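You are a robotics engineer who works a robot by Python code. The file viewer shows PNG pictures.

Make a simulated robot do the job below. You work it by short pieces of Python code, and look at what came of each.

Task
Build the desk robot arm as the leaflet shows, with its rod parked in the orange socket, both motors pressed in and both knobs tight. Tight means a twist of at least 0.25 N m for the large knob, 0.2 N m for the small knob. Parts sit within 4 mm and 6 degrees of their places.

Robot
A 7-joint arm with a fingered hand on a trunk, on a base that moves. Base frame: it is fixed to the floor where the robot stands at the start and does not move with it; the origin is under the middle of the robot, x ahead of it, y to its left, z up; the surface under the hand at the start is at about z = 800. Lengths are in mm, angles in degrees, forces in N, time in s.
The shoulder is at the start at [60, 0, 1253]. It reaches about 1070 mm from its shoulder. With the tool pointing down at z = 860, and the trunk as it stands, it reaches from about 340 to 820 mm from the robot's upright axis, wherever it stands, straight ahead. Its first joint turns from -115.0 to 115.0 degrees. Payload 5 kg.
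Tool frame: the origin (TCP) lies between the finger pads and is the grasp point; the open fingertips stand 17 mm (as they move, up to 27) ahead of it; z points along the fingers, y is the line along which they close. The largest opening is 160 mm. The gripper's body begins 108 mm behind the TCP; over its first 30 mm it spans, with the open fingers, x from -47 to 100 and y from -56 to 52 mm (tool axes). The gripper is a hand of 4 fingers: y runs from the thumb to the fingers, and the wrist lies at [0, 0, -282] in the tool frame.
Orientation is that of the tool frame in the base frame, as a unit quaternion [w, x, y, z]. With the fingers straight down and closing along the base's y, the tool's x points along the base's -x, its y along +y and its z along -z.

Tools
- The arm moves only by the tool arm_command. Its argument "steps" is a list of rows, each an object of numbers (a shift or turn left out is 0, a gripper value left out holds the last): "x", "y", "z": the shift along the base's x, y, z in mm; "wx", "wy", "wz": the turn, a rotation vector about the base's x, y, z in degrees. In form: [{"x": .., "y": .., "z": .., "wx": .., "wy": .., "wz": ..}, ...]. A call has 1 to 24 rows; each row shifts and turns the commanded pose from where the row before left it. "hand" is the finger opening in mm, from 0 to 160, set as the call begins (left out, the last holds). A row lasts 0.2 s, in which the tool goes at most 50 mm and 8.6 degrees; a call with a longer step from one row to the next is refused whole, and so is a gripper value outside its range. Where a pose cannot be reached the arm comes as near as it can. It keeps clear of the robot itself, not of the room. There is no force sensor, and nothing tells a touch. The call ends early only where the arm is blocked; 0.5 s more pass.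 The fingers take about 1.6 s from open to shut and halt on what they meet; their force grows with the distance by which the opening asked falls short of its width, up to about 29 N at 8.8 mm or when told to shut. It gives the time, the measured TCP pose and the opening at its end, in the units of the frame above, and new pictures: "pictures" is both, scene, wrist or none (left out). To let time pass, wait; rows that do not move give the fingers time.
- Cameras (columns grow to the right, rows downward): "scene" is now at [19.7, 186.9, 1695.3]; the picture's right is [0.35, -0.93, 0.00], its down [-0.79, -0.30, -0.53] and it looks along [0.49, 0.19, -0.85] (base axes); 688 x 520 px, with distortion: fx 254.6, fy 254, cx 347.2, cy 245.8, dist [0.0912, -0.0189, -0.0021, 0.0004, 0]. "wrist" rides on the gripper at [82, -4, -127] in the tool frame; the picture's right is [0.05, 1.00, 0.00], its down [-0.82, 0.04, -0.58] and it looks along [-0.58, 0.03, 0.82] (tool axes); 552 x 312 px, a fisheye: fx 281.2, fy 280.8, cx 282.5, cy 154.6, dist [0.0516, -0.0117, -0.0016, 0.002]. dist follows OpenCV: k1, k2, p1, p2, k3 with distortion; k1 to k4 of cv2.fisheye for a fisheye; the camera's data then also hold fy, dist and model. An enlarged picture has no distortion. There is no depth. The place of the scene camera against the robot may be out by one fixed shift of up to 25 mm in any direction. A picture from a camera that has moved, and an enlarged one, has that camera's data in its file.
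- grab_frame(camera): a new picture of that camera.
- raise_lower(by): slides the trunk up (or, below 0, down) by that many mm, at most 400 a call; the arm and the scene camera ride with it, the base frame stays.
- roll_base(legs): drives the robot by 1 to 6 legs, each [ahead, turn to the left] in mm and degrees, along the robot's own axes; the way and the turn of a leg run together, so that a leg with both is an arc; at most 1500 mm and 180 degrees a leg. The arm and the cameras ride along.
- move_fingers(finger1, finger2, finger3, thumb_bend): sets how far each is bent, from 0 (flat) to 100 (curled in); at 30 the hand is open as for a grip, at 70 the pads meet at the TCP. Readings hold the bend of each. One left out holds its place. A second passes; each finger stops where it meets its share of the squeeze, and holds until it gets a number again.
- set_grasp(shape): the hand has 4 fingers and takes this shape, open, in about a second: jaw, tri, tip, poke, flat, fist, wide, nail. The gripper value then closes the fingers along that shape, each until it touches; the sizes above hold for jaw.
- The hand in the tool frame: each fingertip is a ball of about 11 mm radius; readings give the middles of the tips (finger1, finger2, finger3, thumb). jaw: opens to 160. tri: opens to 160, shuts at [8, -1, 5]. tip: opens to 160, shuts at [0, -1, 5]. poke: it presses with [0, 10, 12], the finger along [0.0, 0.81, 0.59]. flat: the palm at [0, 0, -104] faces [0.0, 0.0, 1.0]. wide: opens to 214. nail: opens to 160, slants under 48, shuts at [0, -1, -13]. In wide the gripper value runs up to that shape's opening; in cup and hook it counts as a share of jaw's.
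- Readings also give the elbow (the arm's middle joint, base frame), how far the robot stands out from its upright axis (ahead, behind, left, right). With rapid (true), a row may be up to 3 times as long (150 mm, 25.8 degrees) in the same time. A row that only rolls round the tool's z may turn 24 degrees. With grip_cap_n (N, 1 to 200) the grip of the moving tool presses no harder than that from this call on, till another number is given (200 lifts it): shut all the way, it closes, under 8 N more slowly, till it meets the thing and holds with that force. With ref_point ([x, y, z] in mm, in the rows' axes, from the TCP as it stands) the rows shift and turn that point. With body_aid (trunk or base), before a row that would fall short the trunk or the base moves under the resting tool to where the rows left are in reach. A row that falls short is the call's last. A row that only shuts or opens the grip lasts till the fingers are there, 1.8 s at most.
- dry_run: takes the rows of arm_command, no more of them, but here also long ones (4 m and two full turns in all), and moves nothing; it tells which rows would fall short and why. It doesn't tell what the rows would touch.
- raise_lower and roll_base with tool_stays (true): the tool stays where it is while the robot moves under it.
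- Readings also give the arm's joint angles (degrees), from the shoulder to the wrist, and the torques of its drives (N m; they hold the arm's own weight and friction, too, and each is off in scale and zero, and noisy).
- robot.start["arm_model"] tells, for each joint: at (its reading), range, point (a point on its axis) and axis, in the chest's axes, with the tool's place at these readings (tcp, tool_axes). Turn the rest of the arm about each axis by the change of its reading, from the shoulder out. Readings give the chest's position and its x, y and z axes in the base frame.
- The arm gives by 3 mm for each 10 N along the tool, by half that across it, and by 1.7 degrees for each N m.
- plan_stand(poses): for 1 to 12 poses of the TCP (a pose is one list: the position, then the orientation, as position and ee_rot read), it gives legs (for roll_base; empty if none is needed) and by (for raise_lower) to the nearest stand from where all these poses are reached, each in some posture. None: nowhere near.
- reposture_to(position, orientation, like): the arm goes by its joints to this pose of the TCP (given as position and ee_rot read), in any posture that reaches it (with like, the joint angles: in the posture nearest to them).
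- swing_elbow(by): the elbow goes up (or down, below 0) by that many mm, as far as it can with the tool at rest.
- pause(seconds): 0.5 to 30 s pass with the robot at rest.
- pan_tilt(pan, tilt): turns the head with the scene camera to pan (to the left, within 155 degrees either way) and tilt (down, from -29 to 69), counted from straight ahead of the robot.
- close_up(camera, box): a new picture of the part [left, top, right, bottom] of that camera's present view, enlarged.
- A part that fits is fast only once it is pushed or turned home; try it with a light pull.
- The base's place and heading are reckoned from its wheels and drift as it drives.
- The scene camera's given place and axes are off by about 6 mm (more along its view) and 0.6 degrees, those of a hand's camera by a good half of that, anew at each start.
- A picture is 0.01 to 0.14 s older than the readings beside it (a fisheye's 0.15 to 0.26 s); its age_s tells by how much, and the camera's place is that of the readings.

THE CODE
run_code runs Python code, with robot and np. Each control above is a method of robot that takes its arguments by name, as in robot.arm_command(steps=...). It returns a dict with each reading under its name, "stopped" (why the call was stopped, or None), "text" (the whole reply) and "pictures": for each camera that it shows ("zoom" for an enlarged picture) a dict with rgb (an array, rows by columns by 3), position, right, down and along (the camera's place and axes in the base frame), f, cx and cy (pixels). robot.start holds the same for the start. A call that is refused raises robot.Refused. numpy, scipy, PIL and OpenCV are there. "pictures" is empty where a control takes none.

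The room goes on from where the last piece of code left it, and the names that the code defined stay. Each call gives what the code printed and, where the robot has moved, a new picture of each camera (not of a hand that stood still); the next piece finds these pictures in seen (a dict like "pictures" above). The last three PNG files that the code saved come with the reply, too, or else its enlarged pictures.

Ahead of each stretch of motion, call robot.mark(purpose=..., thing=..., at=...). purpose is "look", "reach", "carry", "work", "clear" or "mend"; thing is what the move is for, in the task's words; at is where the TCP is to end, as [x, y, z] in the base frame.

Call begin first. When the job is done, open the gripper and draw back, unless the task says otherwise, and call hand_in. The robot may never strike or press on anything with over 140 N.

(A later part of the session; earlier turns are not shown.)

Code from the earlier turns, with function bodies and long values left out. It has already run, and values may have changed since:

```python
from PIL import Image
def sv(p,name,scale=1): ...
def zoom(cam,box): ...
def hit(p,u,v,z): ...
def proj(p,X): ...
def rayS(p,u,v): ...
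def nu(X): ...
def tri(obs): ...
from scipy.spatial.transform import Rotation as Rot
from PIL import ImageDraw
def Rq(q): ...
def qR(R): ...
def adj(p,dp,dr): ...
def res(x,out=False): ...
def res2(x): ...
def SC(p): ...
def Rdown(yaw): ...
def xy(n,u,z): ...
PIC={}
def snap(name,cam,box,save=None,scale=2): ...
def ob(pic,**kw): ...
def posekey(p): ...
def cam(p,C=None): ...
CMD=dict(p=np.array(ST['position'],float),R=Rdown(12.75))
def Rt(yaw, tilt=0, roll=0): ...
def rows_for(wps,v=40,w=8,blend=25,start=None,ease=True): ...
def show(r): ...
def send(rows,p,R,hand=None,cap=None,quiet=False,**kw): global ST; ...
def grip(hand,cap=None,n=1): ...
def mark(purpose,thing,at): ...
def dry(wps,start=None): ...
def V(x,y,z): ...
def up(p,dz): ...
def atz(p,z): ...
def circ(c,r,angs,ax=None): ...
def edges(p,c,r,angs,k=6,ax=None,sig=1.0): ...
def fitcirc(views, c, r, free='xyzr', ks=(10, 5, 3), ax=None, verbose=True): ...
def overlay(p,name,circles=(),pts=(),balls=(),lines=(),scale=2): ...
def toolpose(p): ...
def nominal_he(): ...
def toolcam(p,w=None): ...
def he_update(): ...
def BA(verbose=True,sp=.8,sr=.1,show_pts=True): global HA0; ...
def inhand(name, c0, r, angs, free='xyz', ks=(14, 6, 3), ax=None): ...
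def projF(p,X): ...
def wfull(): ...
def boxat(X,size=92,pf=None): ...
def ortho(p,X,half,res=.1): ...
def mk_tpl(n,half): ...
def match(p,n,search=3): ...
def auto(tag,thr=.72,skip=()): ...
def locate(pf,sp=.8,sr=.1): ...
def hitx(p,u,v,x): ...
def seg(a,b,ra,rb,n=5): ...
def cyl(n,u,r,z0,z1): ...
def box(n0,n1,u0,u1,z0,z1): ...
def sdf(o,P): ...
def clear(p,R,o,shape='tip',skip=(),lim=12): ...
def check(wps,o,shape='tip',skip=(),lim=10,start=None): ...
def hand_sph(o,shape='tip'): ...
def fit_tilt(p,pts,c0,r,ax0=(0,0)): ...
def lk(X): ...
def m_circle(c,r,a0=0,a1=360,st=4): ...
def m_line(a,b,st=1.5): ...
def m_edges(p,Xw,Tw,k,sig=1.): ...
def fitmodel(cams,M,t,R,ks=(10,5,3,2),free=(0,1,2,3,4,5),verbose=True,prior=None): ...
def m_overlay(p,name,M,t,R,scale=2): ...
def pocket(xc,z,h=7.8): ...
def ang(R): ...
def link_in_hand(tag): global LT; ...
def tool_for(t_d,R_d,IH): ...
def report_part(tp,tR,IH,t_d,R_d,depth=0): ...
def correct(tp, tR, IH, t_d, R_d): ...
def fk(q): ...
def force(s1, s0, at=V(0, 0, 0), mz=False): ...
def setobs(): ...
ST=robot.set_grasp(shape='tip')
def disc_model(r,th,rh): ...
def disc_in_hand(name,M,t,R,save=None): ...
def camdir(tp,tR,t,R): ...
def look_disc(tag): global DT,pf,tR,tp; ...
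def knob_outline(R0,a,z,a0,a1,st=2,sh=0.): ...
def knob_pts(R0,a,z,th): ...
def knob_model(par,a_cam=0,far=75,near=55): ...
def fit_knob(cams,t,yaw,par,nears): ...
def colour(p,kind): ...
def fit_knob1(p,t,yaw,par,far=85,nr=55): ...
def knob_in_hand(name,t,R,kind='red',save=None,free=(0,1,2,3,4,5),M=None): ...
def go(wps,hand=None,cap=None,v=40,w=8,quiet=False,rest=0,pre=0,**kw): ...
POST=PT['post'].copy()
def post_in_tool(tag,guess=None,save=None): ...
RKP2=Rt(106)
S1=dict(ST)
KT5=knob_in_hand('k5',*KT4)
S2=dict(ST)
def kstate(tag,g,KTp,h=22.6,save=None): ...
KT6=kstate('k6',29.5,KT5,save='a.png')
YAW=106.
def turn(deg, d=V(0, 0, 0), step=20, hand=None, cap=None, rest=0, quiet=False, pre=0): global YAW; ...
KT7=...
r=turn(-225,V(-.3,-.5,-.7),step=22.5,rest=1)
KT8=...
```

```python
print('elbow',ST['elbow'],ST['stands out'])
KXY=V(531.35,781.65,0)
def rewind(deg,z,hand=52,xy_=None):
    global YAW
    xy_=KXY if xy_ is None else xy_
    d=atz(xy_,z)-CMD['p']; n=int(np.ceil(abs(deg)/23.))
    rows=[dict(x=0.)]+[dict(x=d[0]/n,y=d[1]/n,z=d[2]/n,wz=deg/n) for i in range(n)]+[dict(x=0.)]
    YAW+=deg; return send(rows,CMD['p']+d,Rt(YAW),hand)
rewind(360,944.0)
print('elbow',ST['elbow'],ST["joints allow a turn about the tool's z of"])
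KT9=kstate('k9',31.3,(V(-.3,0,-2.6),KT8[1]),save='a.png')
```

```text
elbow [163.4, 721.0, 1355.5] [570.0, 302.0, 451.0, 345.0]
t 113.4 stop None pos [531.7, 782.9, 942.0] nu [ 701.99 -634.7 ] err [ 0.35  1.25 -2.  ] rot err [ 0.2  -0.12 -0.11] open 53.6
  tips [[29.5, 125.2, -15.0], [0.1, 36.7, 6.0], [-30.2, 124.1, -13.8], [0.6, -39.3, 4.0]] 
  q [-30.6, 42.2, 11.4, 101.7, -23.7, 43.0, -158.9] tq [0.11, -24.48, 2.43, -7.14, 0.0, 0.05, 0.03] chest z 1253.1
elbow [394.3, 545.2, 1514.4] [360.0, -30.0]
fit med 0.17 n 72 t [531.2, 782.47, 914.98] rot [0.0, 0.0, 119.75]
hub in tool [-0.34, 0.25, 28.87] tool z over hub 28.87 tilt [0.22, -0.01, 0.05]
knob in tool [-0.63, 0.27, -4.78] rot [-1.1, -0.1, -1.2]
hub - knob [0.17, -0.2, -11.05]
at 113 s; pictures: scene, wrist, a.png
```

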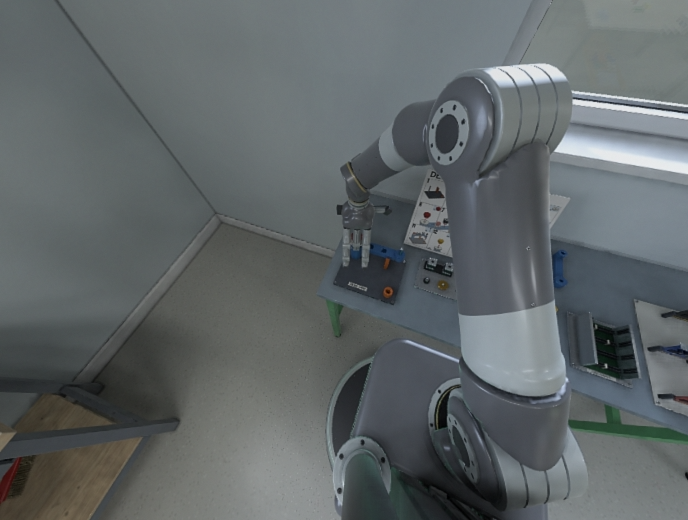

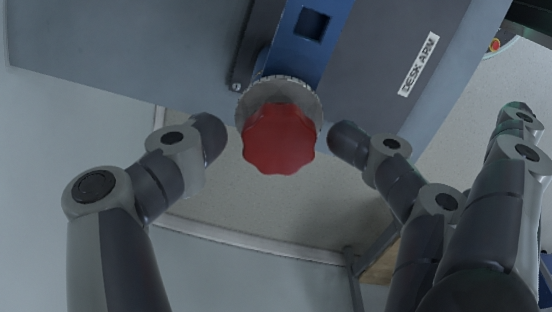

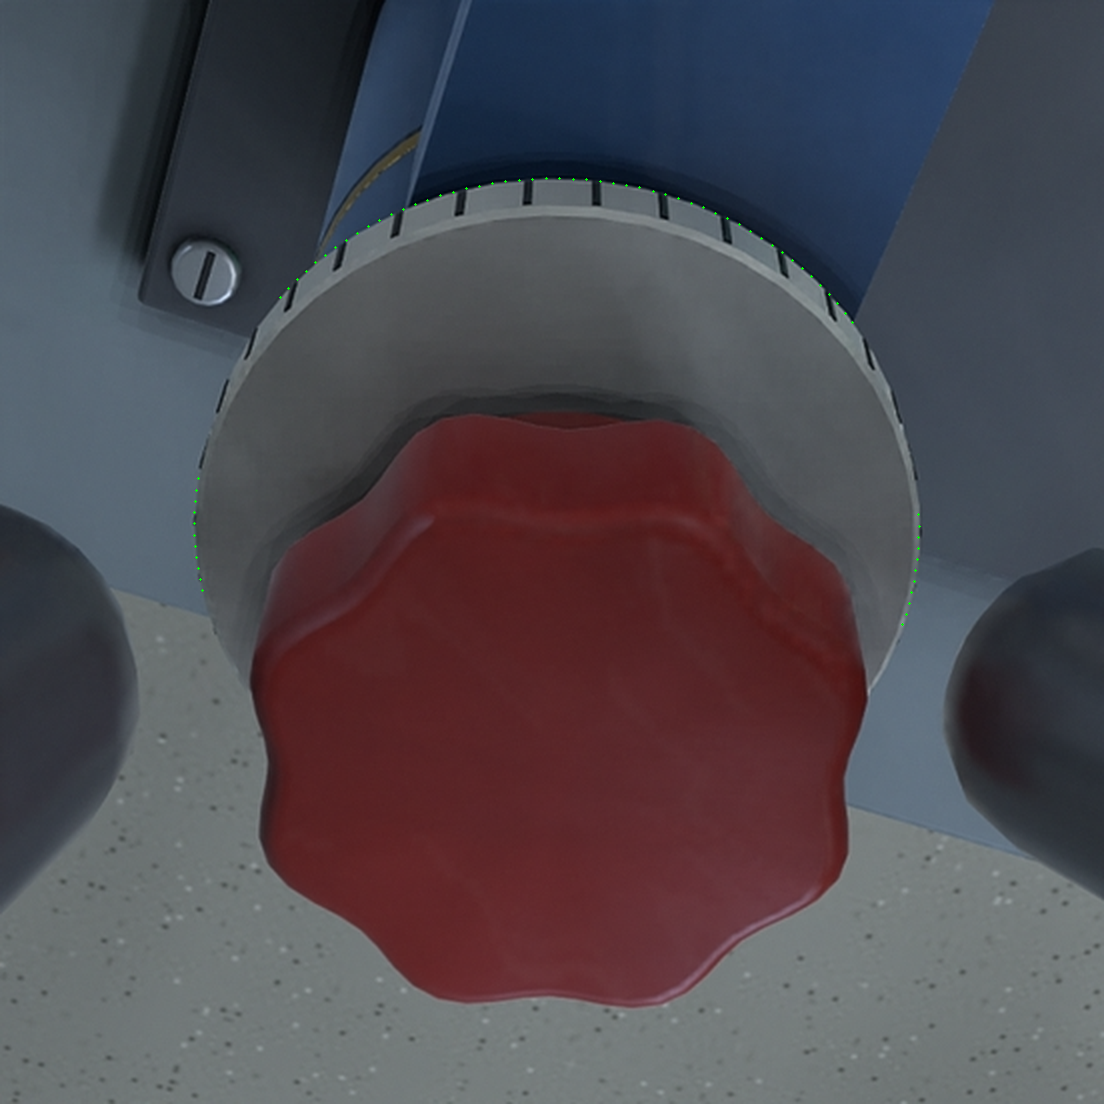

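```python
def stroke(deg,dz0=0.,dz=-1.5,cap=16,hand=24,step=22.5):
    global YAW
    n=int(np.ceil(abs(deg)/step-1e-6))
    rows=([dict(z=dz0)] if dz0 else [])+[dict(x=0.)]*2+[dict(z=dz/n,wz=deg/n) for i in range(n)]+[dict(x=0.)]
    YAW+=deg; return send(rows,CMD['p']+V(0,0,dz0+dz),Rt(YAW),hand,cap)
stroke(-360,dz0=1.0,dz=-2.5)
KT10=kstate('k10',28.5,KT9,save='a.png')
```

```text
t 117.6 stop None pos [530.2, 781.3, 942.3] nu [ 700.16 -633.5 ] err [-1.15 -0.35 -0.2 ] rot err [ 0.04 -0.16 -0.63] open 34.6
  tips [[30.7, 96.9, 3.8], [0.1, 27.3, 6.1], [-29.7, 95.4, 4.1], [0.2, -29.3, 4.5]] 
  q [-87.5, 73.0, -71.7, 101.8, 52.8, 81.8, 131.1] tq [0.31, -21.93, -9.77, -4.17, 0.82, -0.27, 0.0] chest z 1252.8
fit med 0.11 n 55 t [530.13, 783.27, 914.19] rot [0.0, 0.0, 119.17]
hub in tool [-1.27, -0.94, 28.74] tool z over hub 28.74 tilt [0.09, -0.1, -0.53]
knob in tool [-1.37, -0.97, -3.62] rot [-1.1, -0.5, -5.3]
hub - knob [0.04, -0.08, -9.76]
at 118 s; pictures: scene, wrist, a.png
```

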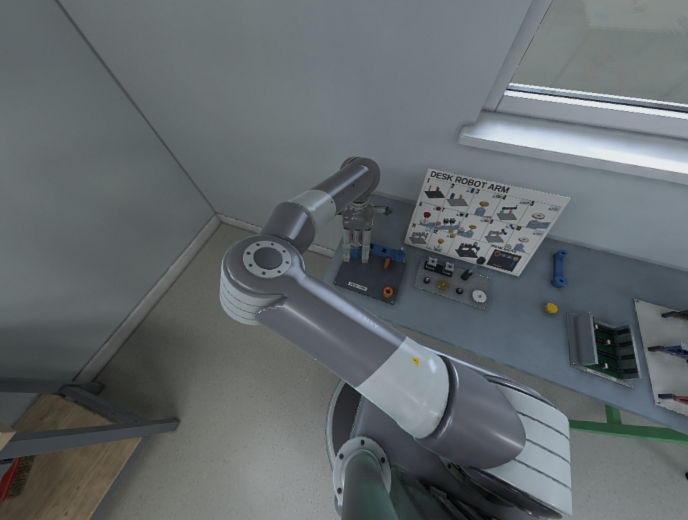

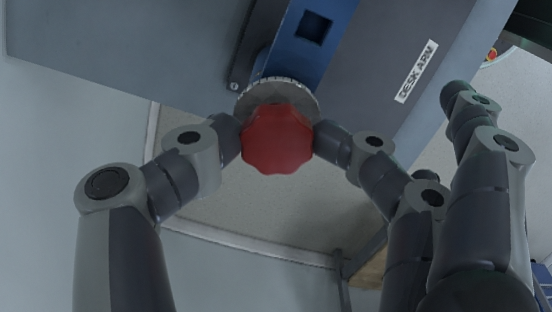

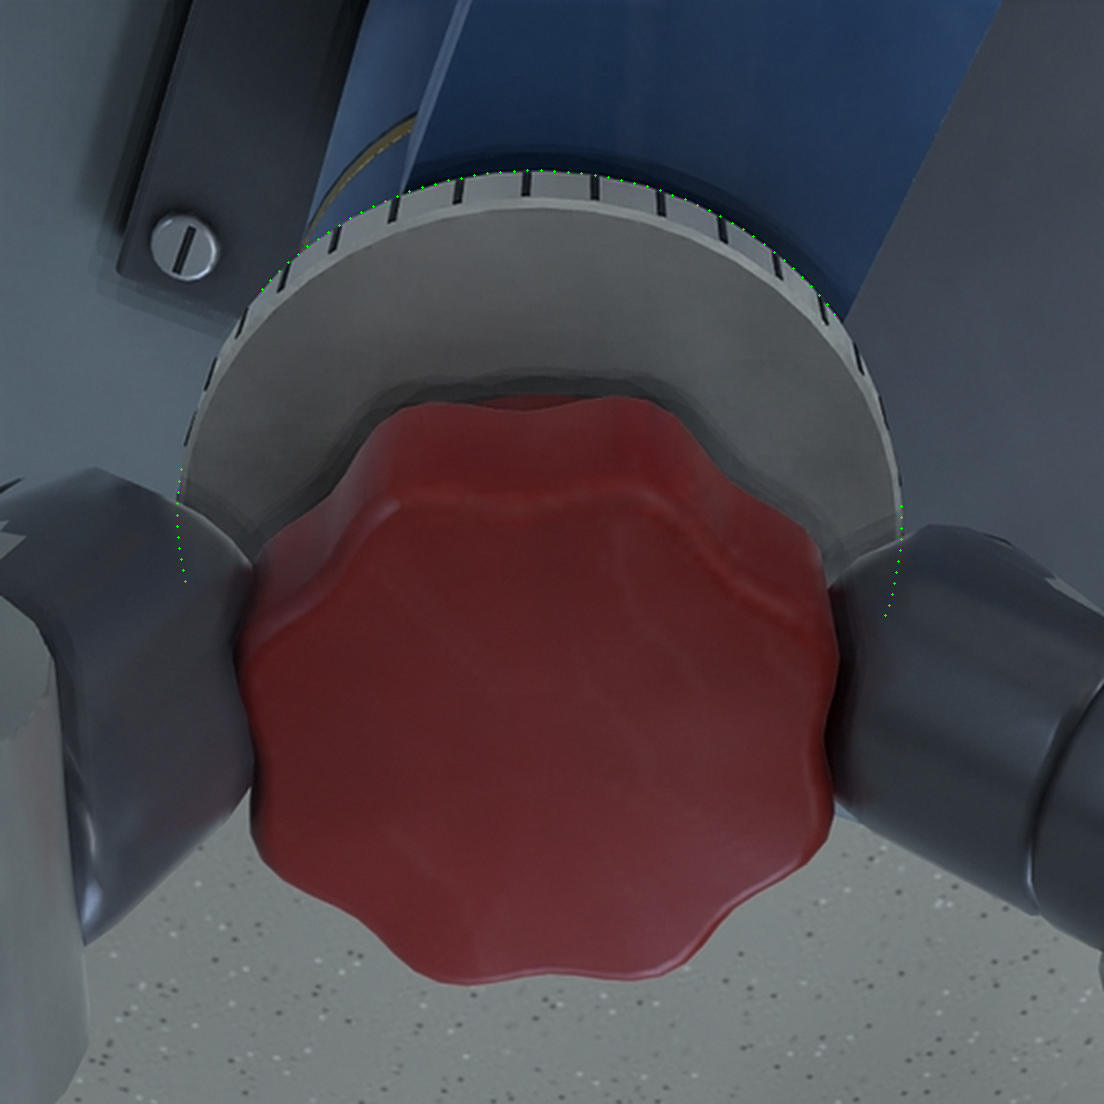

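```python
rewind(365,944.2,hand=50)
KT11=kstate('k11',29,(V(-.4,0,-3),KT9[1]))
def stroke(deg,dz=-1.5,cap=16,hand=24,step=22.5,dxy=V(0,0,0),quiet=False):
    global YAW
    n=int(np.ceil(abs(deg)/step-1e-6))
    rows=[dict(x=0.)]*2+[dict(x=dxy[0]/n,y=dxy[1]/n,z=dz/n,wz=deg/n) for i in range(n)]+[dict(x=0.)]
    YAW+=deg; return send(rows,CMD['p']+atz(dxy,dz),Rt(YAW),hand,cap,quiet)
if abs(KT11[0][0]+.3)<1.2 and abs(KT11[0][1])<1.2:
    stroke(-360,dz=-2.8,dxy=V(0,.4,0))
    KT12=kstate('k12',27.5,KT11,save='a.png')
```

```text
t 122.4 stop None pos [530.0, 782.6, 941.1] nu [ 700.27 -634.81] err [-1.35  0.95 -3.1 ] rot err [-0.2   0.11  0.02] open 50.6
  tips [[30.2, 124.1, -15.2], [0.6, 36.0, 5.8], [-30.0, 123.6, -14.8], [0.3, -37.1, 4.6]] 
  q [-30.0, 42.7, 12.2, 101.2, -25.1, 44.0, -163.4] tq [-0.32, -24.21, 1.98, -6.86, 0.1, -0.05, 0.03] chest z 1253.0
fit med 0.15 n 71 t [529.17, 783.62, 913.51] rot [0.0, 0.0, 124.67]
hub in tool [-0.99, 0.75, 29.06] tool z over hub 29.06 tilt [-0.09, 0.08, -0.03]
knob in tool [-1.14, 0.99, -3.01] rot [-0.6, -0.9, 0.4]
hub - knob [0.27, -0.0, -9.47]
t 126.9 stop None pos [529.5, 782.0, 939.7] nu [ 699.64 -634.35] err [-1.85 -0.05 -1.7 ] rot err [ 0.36 -0.06 -0.39] open 33.8
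  tips [[30.6, 96.0, 5.2], [-0.2, 26.8, 5.9], [-30.2, 94.3, 4.4], [-0.3, -28.5, 3.9]] 
  q [-87.0, 71.9, -70.4, 101.9, 52.5, 80.1, 126.9] tq [-0.32, -21.51, -8.6, -3.39, 0.27, -0.05, -0.04] chest z 1253.2
fit med 0.25 n 64 t [530.22, 783.88, 910.94] rot [0.0, 0.0, 124.29]
hub in tool [-1.54, -0.6, 30.02] tool z over hub 30.02 tilt [0.21, -0.21, -0.41]
knob in tool [-0.81, -0.61, -3.37] rot [-0.8, -0.8, -1.2]
hub - knob [-0.38, 0.64, -10.79]
at 127 s; pictures: scene, wrist, a.png
```

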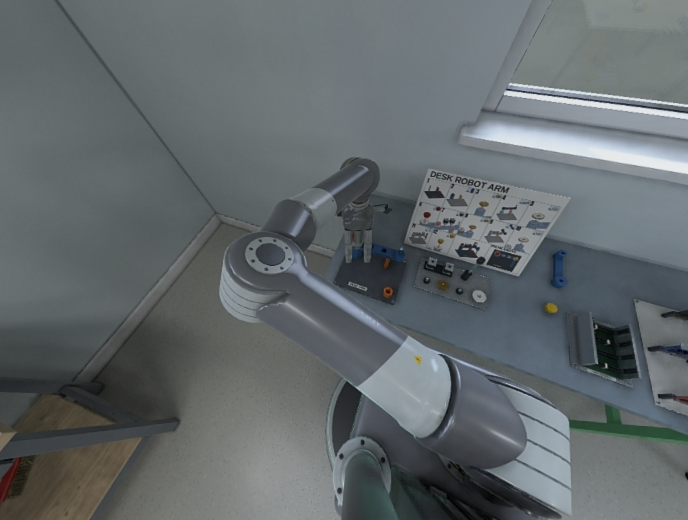

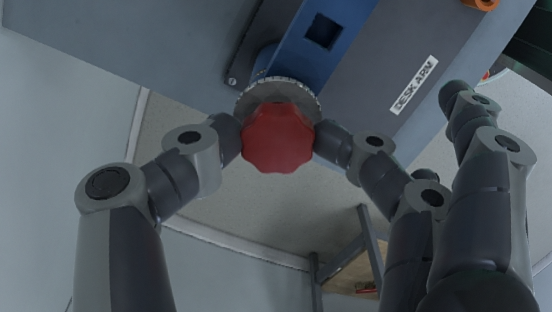

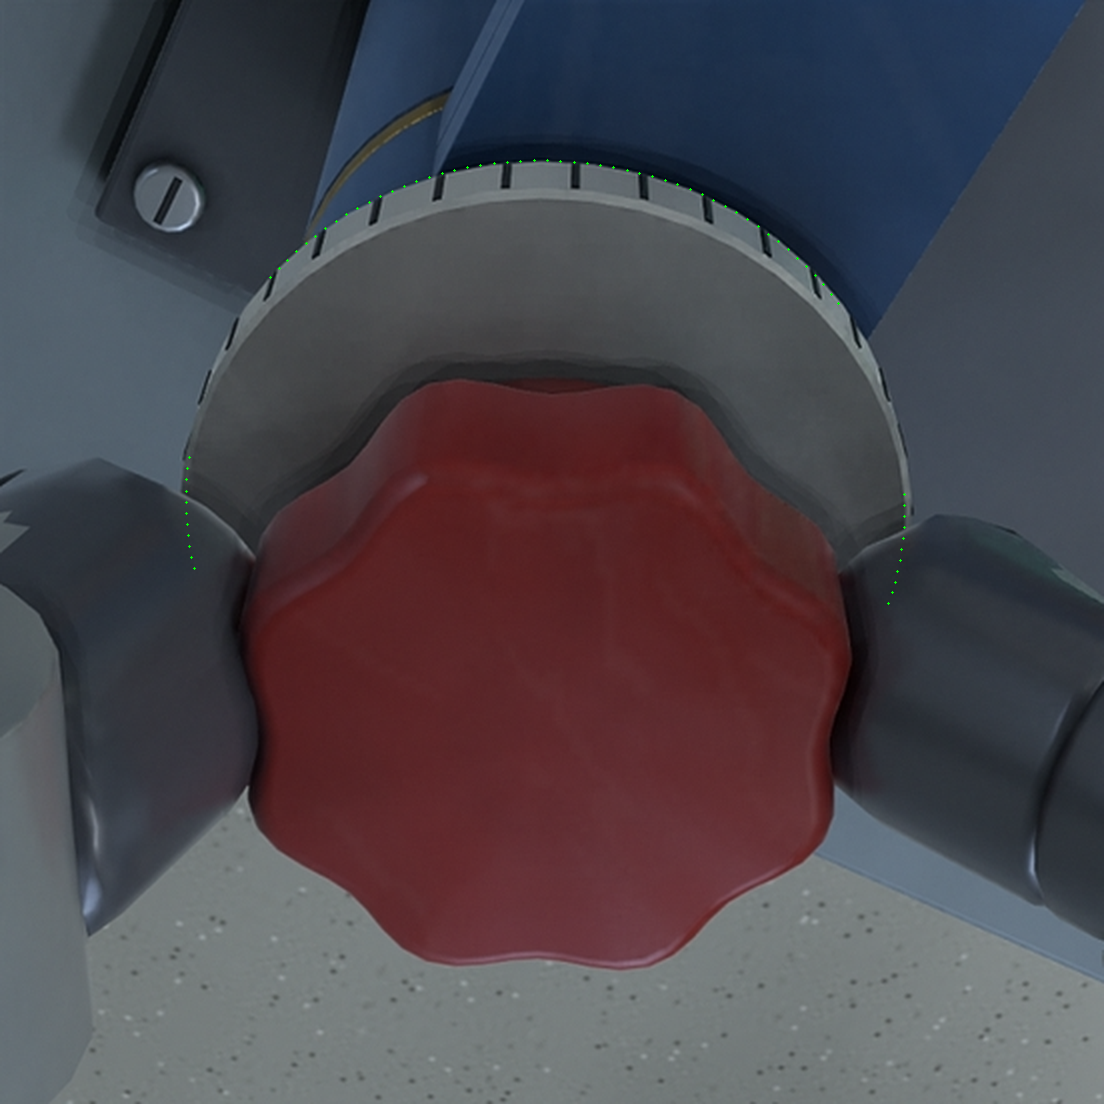

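```python
Mdn=m_circle((0,0,.6),26,130,231,2)
def gap(tag,KTp,g,h=22.6,save=None,M=None,kind='red',Mdisc=None,th=6):
    # height of the knob's foot over the disc, taking both on one axis
    snap(tag,'wrist',[215,75,340,200]); K=knob_in_hand(tag,*KTp,kind=kind,M=M)
    pf=wfull(); tp,tR=toolpose(pf); top=tp+tR@K[0]; g0=top-V(0,0,h+th+g)
    snap(tag+'b','wrist',boxat(g0+V(0,0,10),130,pf)); c=cam(PIC[tag+'b'])
    a=np.degrees(np.arctan2(tR[1,0],tR[0,0])); Rz=Rot.from_euler('z',a+180,degrees=True).as_matrix()
    Mm=Mdn if Mdisc is None else Mdisc
    t,R=fitmodel([c],Mm,g0,Rz,ks=(14,6,3),free=(2,),verbose=False)
    if save: m_overlay(c,save,Mm,t,R)
    print('gap',round(top[2]-h-th-t[2],2),'J7 torque',ST['joint torques'][6]); return K
KT12=gap('k12',KT12,2.3)
KXY=V(531.7,782.2,0)
rewind(361,942.8,hand=50)
KT13=gap('k13',(V(-.4,0,-3),KT11[1]),2.3)
if abs(KT13[0][0]+.3)<1.3 and abs(KT13[0][1])<1.3:
    stroke(-270,dz=-2.4)
    KT14=gap('k14',KT13,1.2,save='a.png')
```

```text
knob in tool [-0.8, -0.61, -3.38] rot [-0.8, -0.8, -1.2]
gap 2.54 J7 torque -0.04
t 131.7 stop None pos [530.7, 783.4, 939.7] nu [ 701.14 -635.42] err [-1.   1.2 -3.1] rot err [-0.36  0.05  0.14] open 49.5
  tips [[30.7, 124.1, -14.7], [0.1, 35.7, 6.6], [-29.7, 125.0, -15.1], [0.2, -37.5, 3.3]] 
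  q [-30.1, 42.8, 12.1, 101.2, -25.0, 43.8, -164.5] tq [-0.05, -24.03, 1.89, -6.97, 0.09, -0.04, 0.02] chest z 1254.5
knob in tool [-1.8, 0.2, -3.27] rot [-0.6, -1.0, 0.4]
gap 2.57 J7 torque 0.02
at 132 s; pictures: scene, wrist, 546_zoom.png, 548_zoom.png, 550_zoom.png
```

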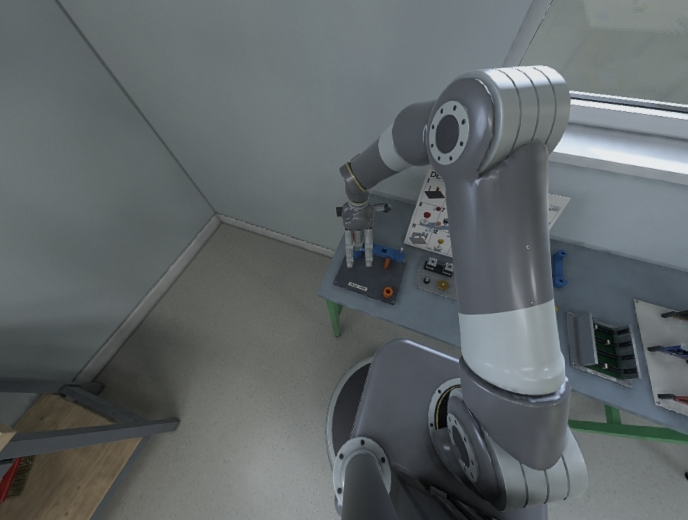

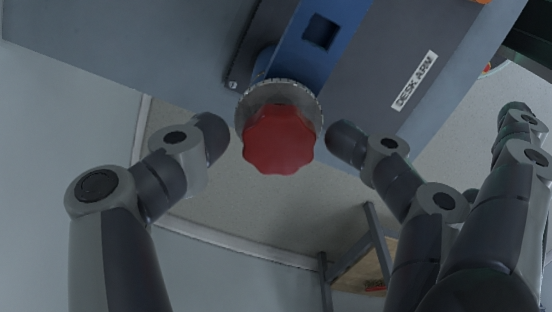

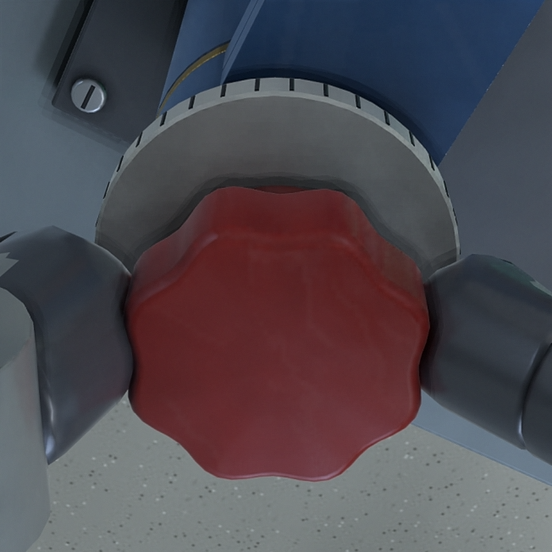

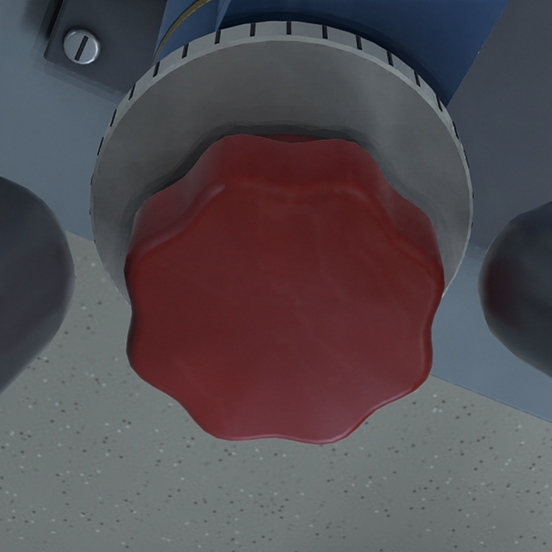

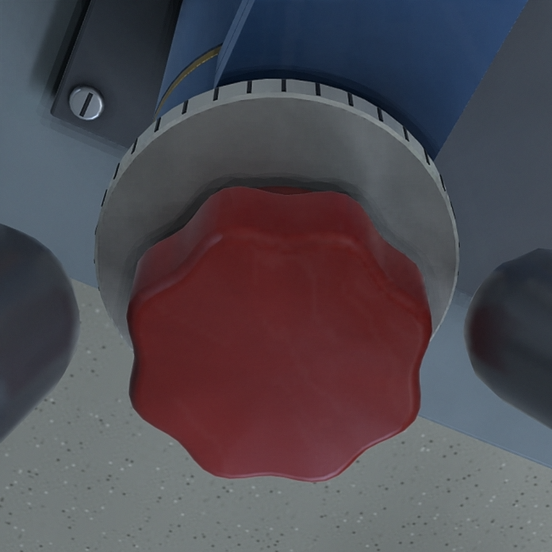

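```python
def stroke(deg,dz=-1.5,cap=16,hand=24,step=22.5,d0=None,dxy=V(0,0,0),quiet=False):
    global YAW
    n=int(np.ceil(abs(deg)/step-1e-6)); d0=V(0,0,0) if d0 is None else d0
    rows=[dict(x=d0[0],y=d0[1],z=d0[2])]+[dict(x=0.)]*2+[dict(x=dxy[0]/n,y=dxy[1]/n,z=dz/n,wz=deg/n) for i in range(n)]+[dict(x=0.)]
    YAW+=deg; return send(rows,CMD['p']+d0+atz(dxy,dz),Rt(YAW),hand,cap,quiet)
stroke(-360,dz=-2.8,d0=V(-.6,.9,0),dxy=V(.3,-.6,0))
KT14=gap('k14',KT13,1.2,save='a.png')
```

```text
t 135.9 stop None pos [530.7, 783.9, 938.6] nu [ 701.26 -635.91] err [-0.7  1.4 -1.4] rot err [ 0.36 -0.05 -0.62] open 33.6
  tips [[29.3, 94.7, 5.4], [-0.4, 28.4, 6.4], [-30.4, 99.1, 2.7], [-0.2, -28.0, 4.3]] 
  q [-85.9, 69.7, -67.9, 101.6, 51.4, 77.1, 127.9] tq [0.3, -21.37, -9.33, -3.82, 0.49, -0.32, 0.15] chest z 1252.4
knob in tool [0.26, 0.34, -3.55] rot [-0.6, -0.8, -2.9]
gap 0.89 J7 torque 0.15
at 136 s; pictures: scene, wrist, a.png
```

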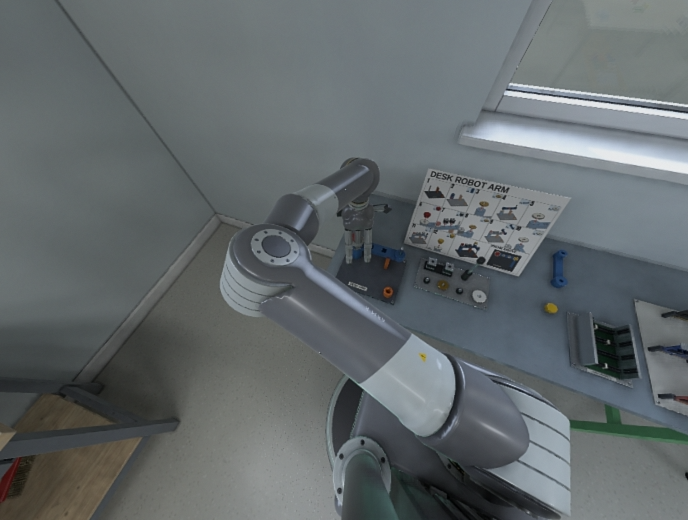

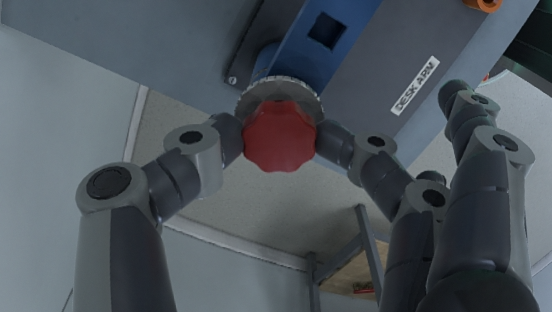

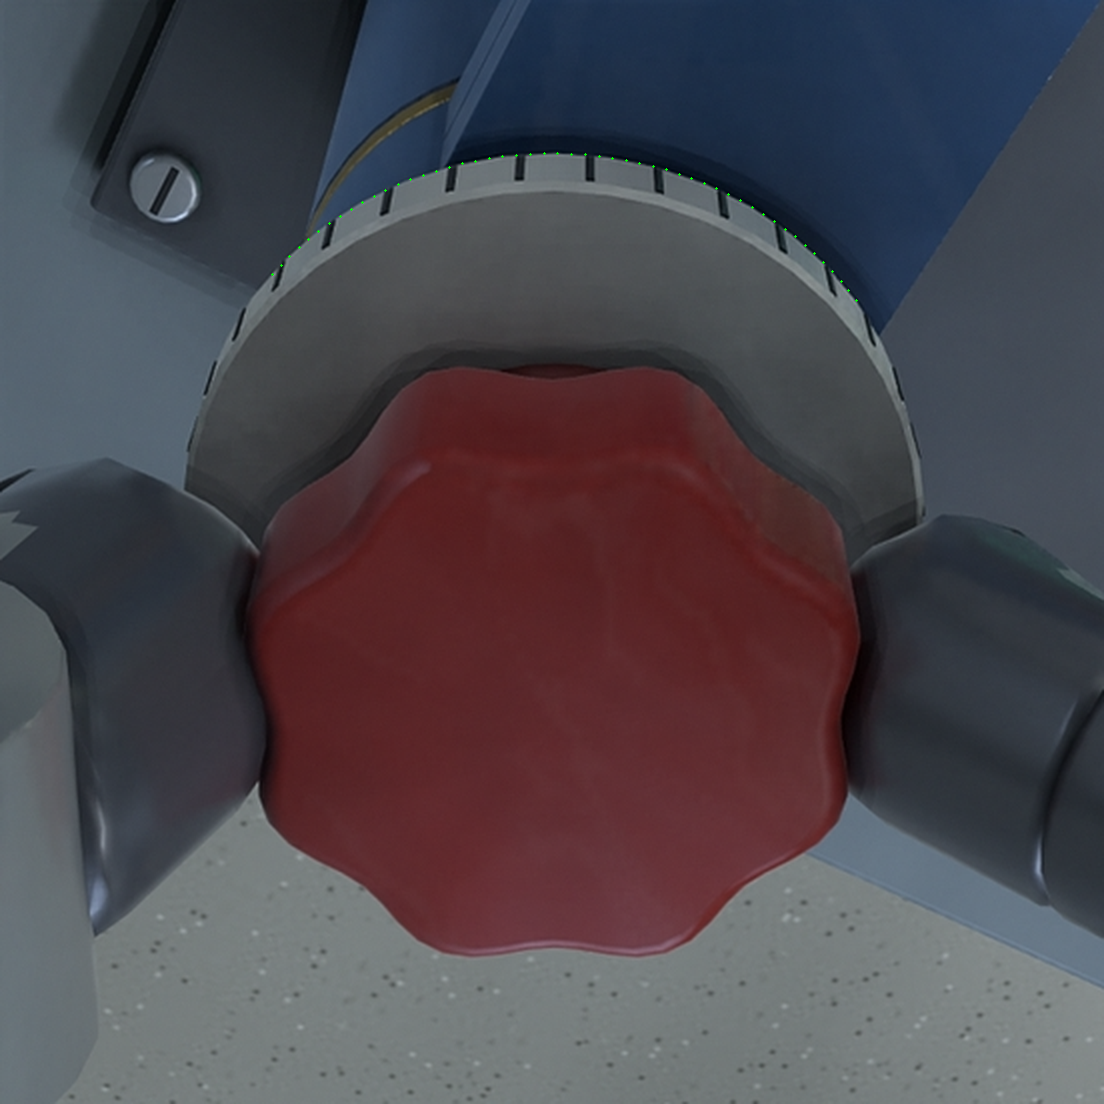

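```python
turn(-20,step=7,cap=26,rest=1)
KT15=gap('k15',KT14,.8)
```

```text
t 136.8 stop None pos [530.9, 784.0, 938.2] nu [ 701.48 -635.96] err [-0.5  1.5 -1.8] rot err [-0.02  0.16 -0.01] open 33.5
  tips [[29.3, 94.7, 5.4], [-0.6, 26.9, 6.6], [-30.1, 94.9, 3.9], [-0.1, -27.6, 3.4]] 
  q [-87.2, 73.3, -71.4, 101.3, 52.8, 82.0, 144.8] tq [-2.14, -21.82, -8.46, -3.12, 0.6, 0.78, 0.25] chest z 1252.0
knob in tool [0.61, 0.4, -4.27] rot [-0.6, 0.5, -5.0]
gap 1.05 J7 torque 0.25
at 137 s; pictures: scene, wrist, 558_zoom.png, 560_zoom.png
```

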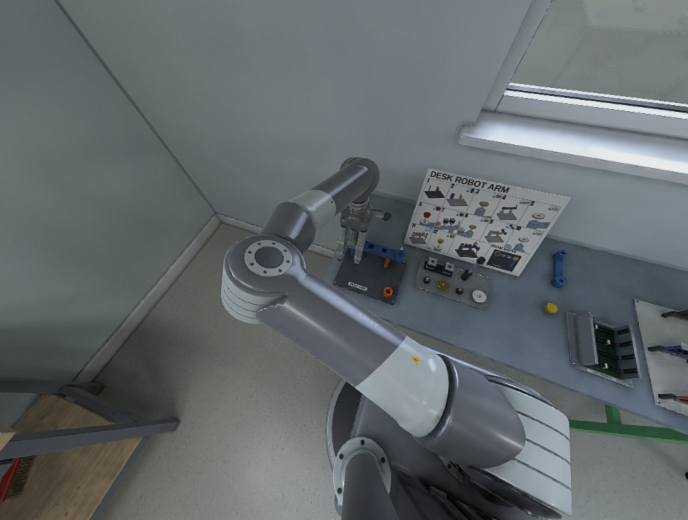

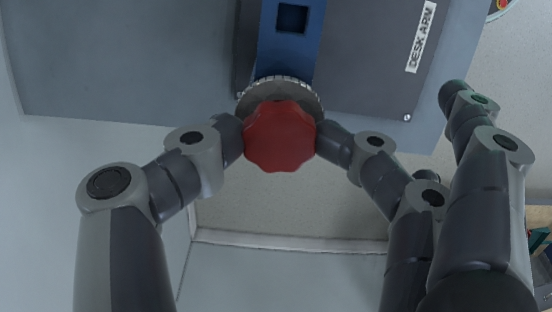

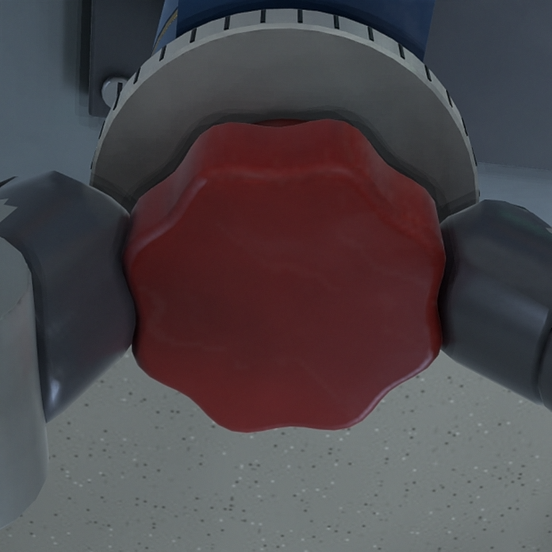

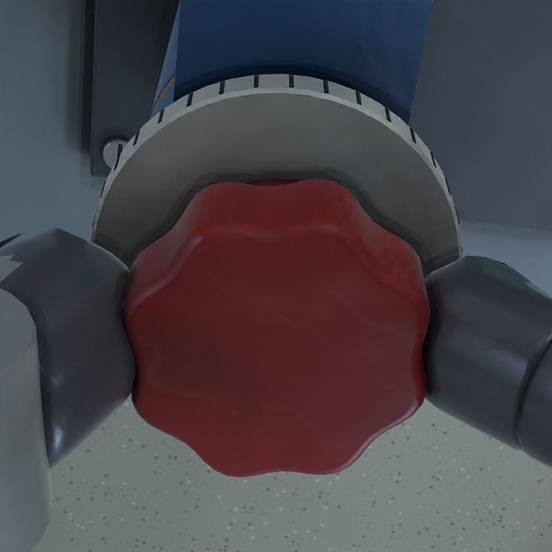

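```python
print(ST["joints allow a turn about the tool's z of"])
turn(-15,step=5,cap=29,rest=1)
KT16=gap('k16',KT15,.9,save='a.png')
print(ST["joints allow a turn about the tool's z of"])
```

```text
[40.0, -360.0]
t 137.6 stop None pos [531.1, 783.8, 938.1] nu [ 701.62 -635.72] err [-0.3  1.3 -1.9] rot err [0.08 0.08 0.11] open 33.4
  tips [[29.3, 94.7, 5.4], [-0.6, 26.9, 6.6], [-30.1, 94.9, 3.9], [-0.1, -27.6, 3.4]] 
  q [-87.9, 75.5, -73.5, 101.4, 53.9, 84.9, 157.9] tq [-2.07, -21.11, -8.58, -2.27, 0.32, 0.74, 0.28] chest z 1252.0
knob in tool [0.47, 0.38, -4.14] rot [-0.1, 0.2, -5.6]
gap 0.92 J7 torque 0.28
[30.0, -360.0]
at 138 s; pictures: scene, wrist, a.png
```

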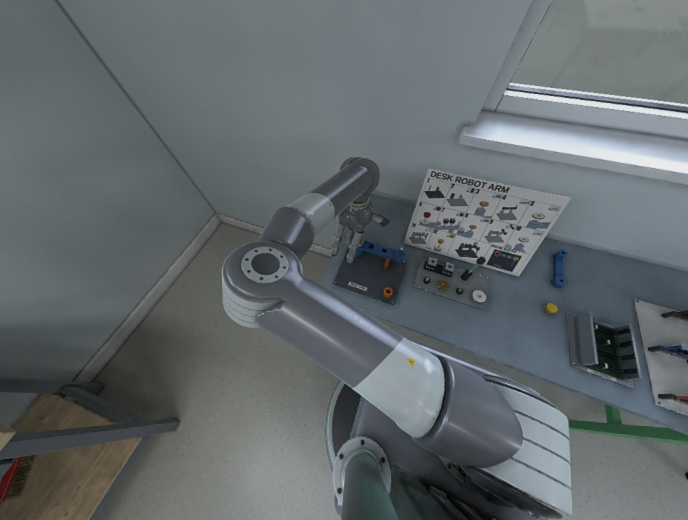

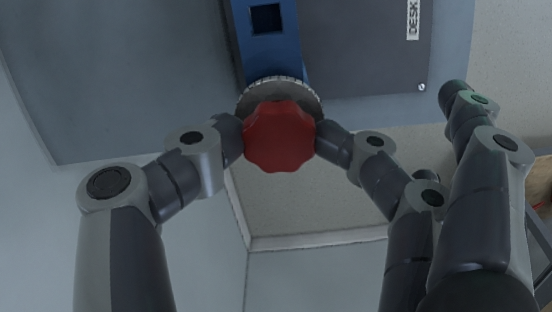

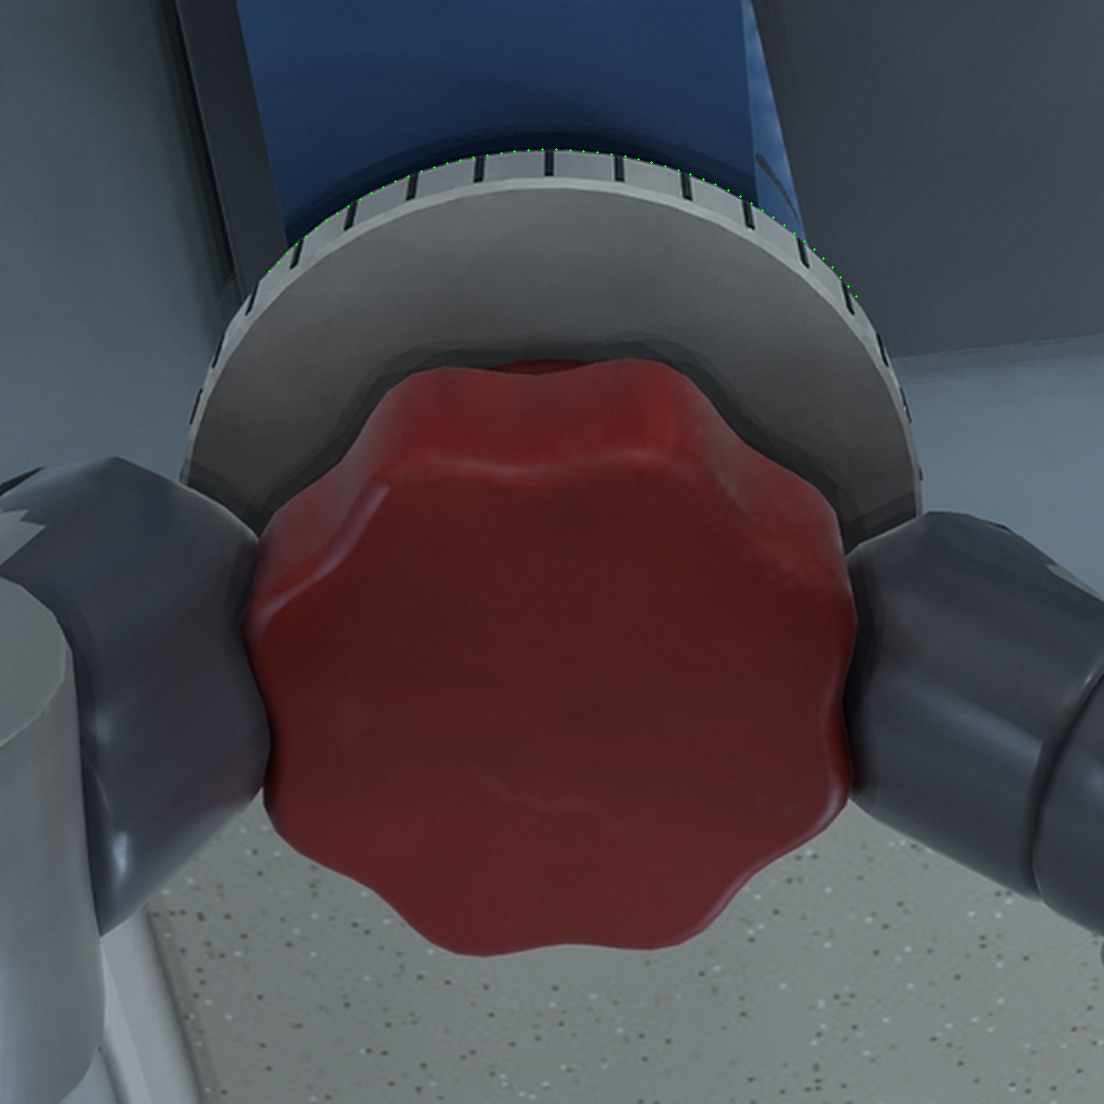

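```python
KXY=V(531.1,782.4,0)
rewind(365,942.4,hand=50)
KT17=gap('k17',(V(-.4,0,-2.5),KT11[1]),.9)
S3=dict(ST); print(YAW)
```

```text
t 142.4 stop None pos [529.4, 783.5, 939.9] nu [ 699.9  -635.83] err [-1.7  1.1 -2.5] rot err [ 0.08 -0.08 -0.02] open 49.9
  tips [[30.6, 121.8, -12.6], [-0.4, 35.3, 5.8], [-29.9, 124.4, -14.9], [0.8, -38.6, 3.5]] 
  q [-33.6, 42.3, 7.6, 101.5, -19.5, 42.5, -137.9] tq [-0.31, -23.97, 1.4, -6.78, 0.14, -0.06, 0.02] chest z 1252.6
knob in tool [-0.08, 0.79, -2.83] rot [-0.5, 0.0, -1.1]
gap 0.94 J7 torque 0.02
82.0
at 142 s; pictures: scene, wrist, 568_zoom.png, 570_zoom.png
```

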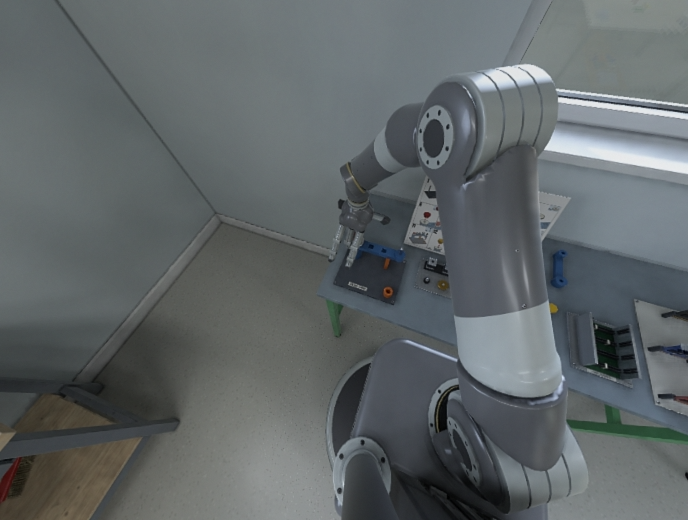

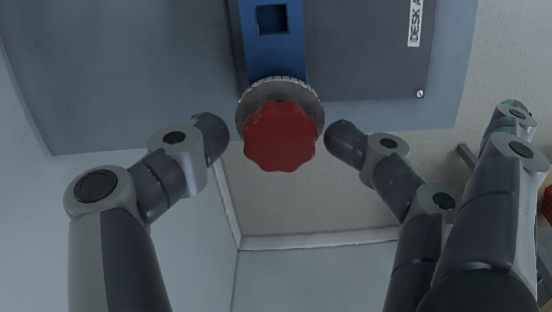

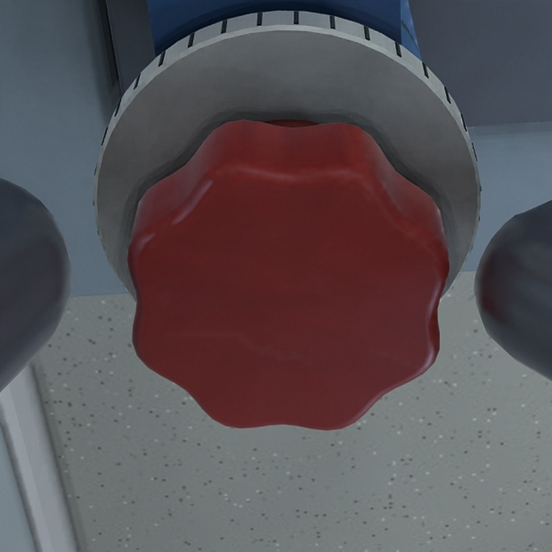

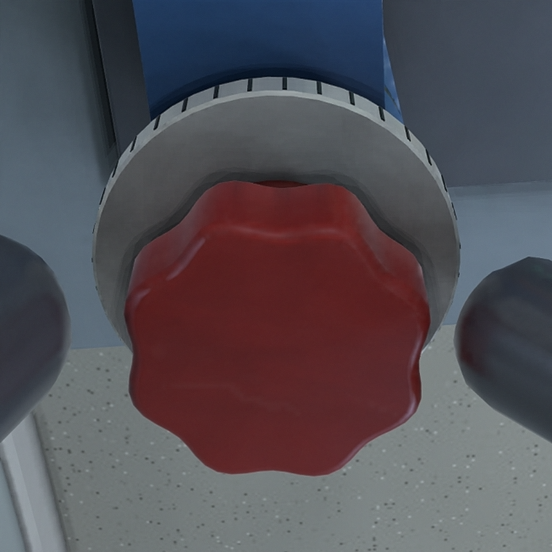

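```python
stroke(-40,dz=-.5,cap=29,hand=20,step=8,d0=V(-.4,0,0))
KT18=gap('k18',KT17,.8,save='a.png')
```

```text
t 145.1 stop None pos [530.1, 782.8, 938.2] nu [ 700.42 -634.98] err [-0.6  0.4 -3.7] rot err [-0.11  0.2   0.09] open 33.9
  tips [[30.3, 94.1, 4.3], [-0.1, 25.2, 5.1], [-30.5, 95.4, 5.1], [-0.1, -27.9, 3.3]] 
  q [-40.3, 42.2, -0.9, 101.4, -10.0, 42.3, -105.2] tq [0.26, -23.6, 0.08, -6.26, 0.23, 0.7, 0.43] chest z 1252.3
knob in tool [0.67, -0.88, -4.18] rot [-0.0, -0.2, -9.7]
gap 0.83 J7 torque 0.43
at 145 s; pictures: scene, wrist, a.png
```

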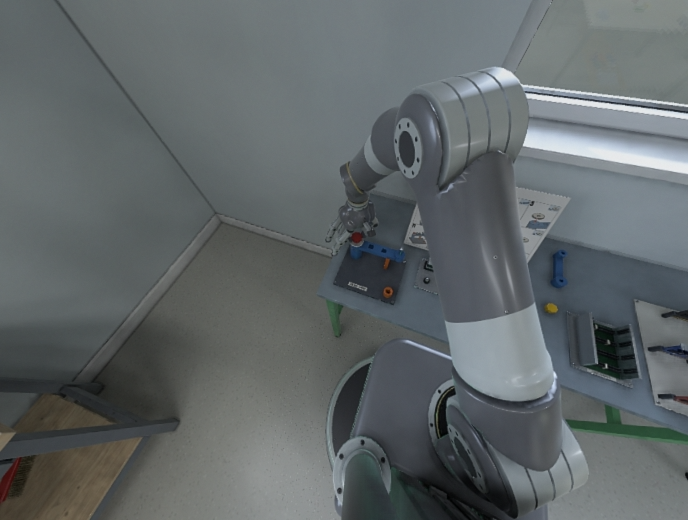

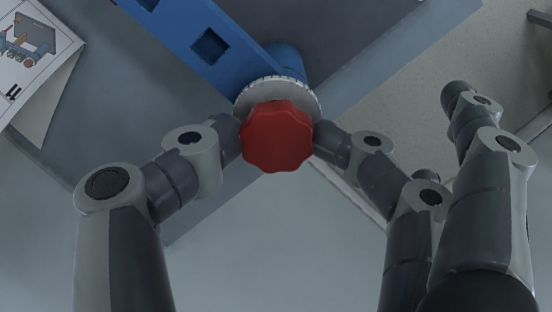

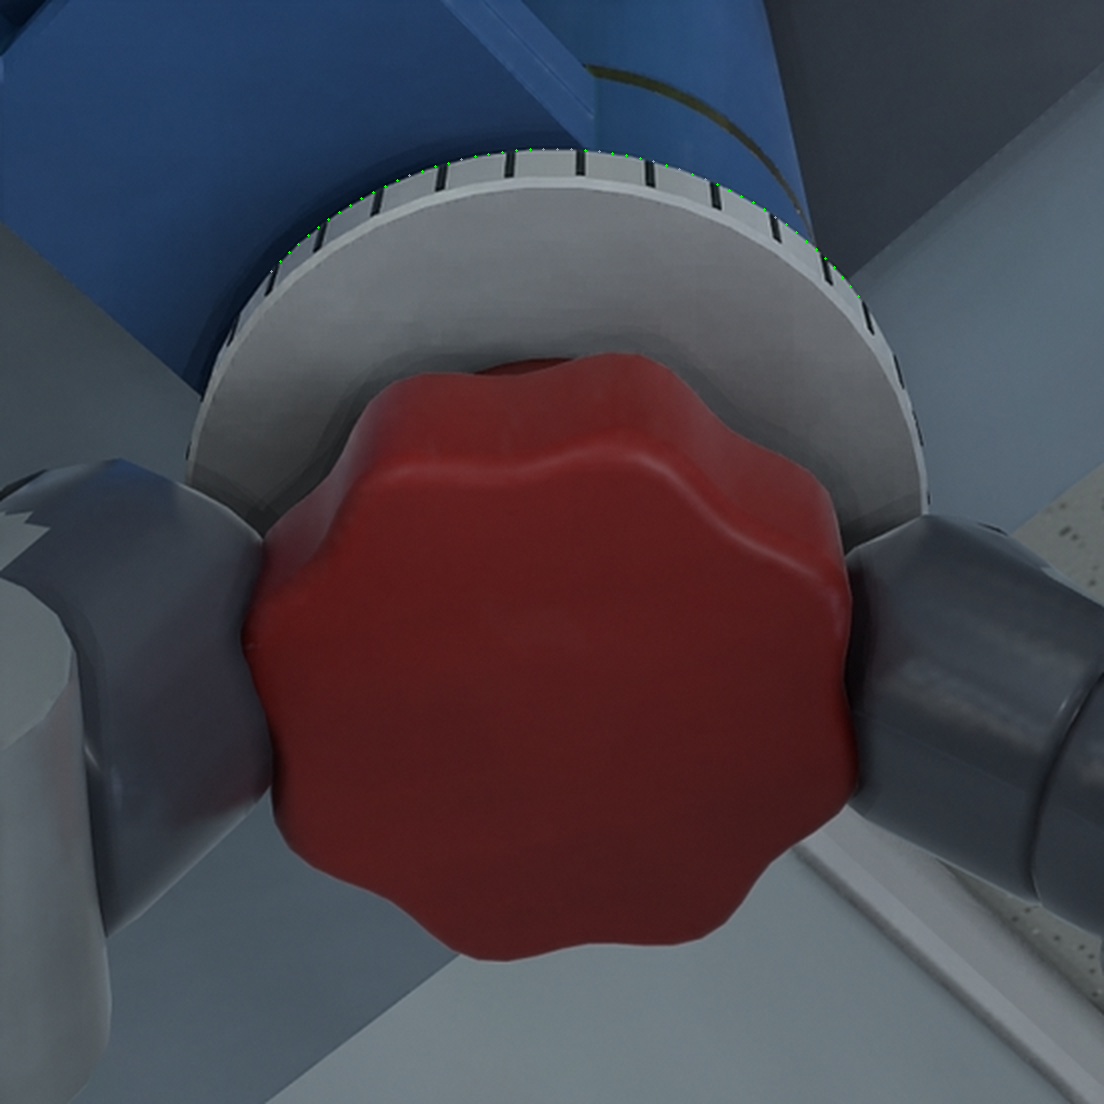

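```python
def sheet(keys,name,cols=4,size=400):
    rows=(len(keys)+cols-1)//cols; im=Image.new('RGB',(cols*size,rows*size))
    for i,k in enumerate(keys):
        a=Image.fromarray(PIC[k]['rgb']); s=size/max(a.size); a=a.resize((int(a.width*s),int(a.height*s)),Image.LANCZOS); ImageDraw.Draw(a).text((4,4),k,fill='yellow'); im.paste(a,((i%cols)*size,(i//cols)*size))
    im.save(name)
sheet([k for k in PIC if k.endswith('_m1') or k.endswith('_m2')],'a.png')
sheet(['s1a','s1b','s1c','w1a','w1b','w1c','w1d','w1e','s1d','s1e','ZB','ZC','ZH','WB','WC','w2a'],'b.png')
```

```text
at 145 s; pictures: a.png, b.png
```

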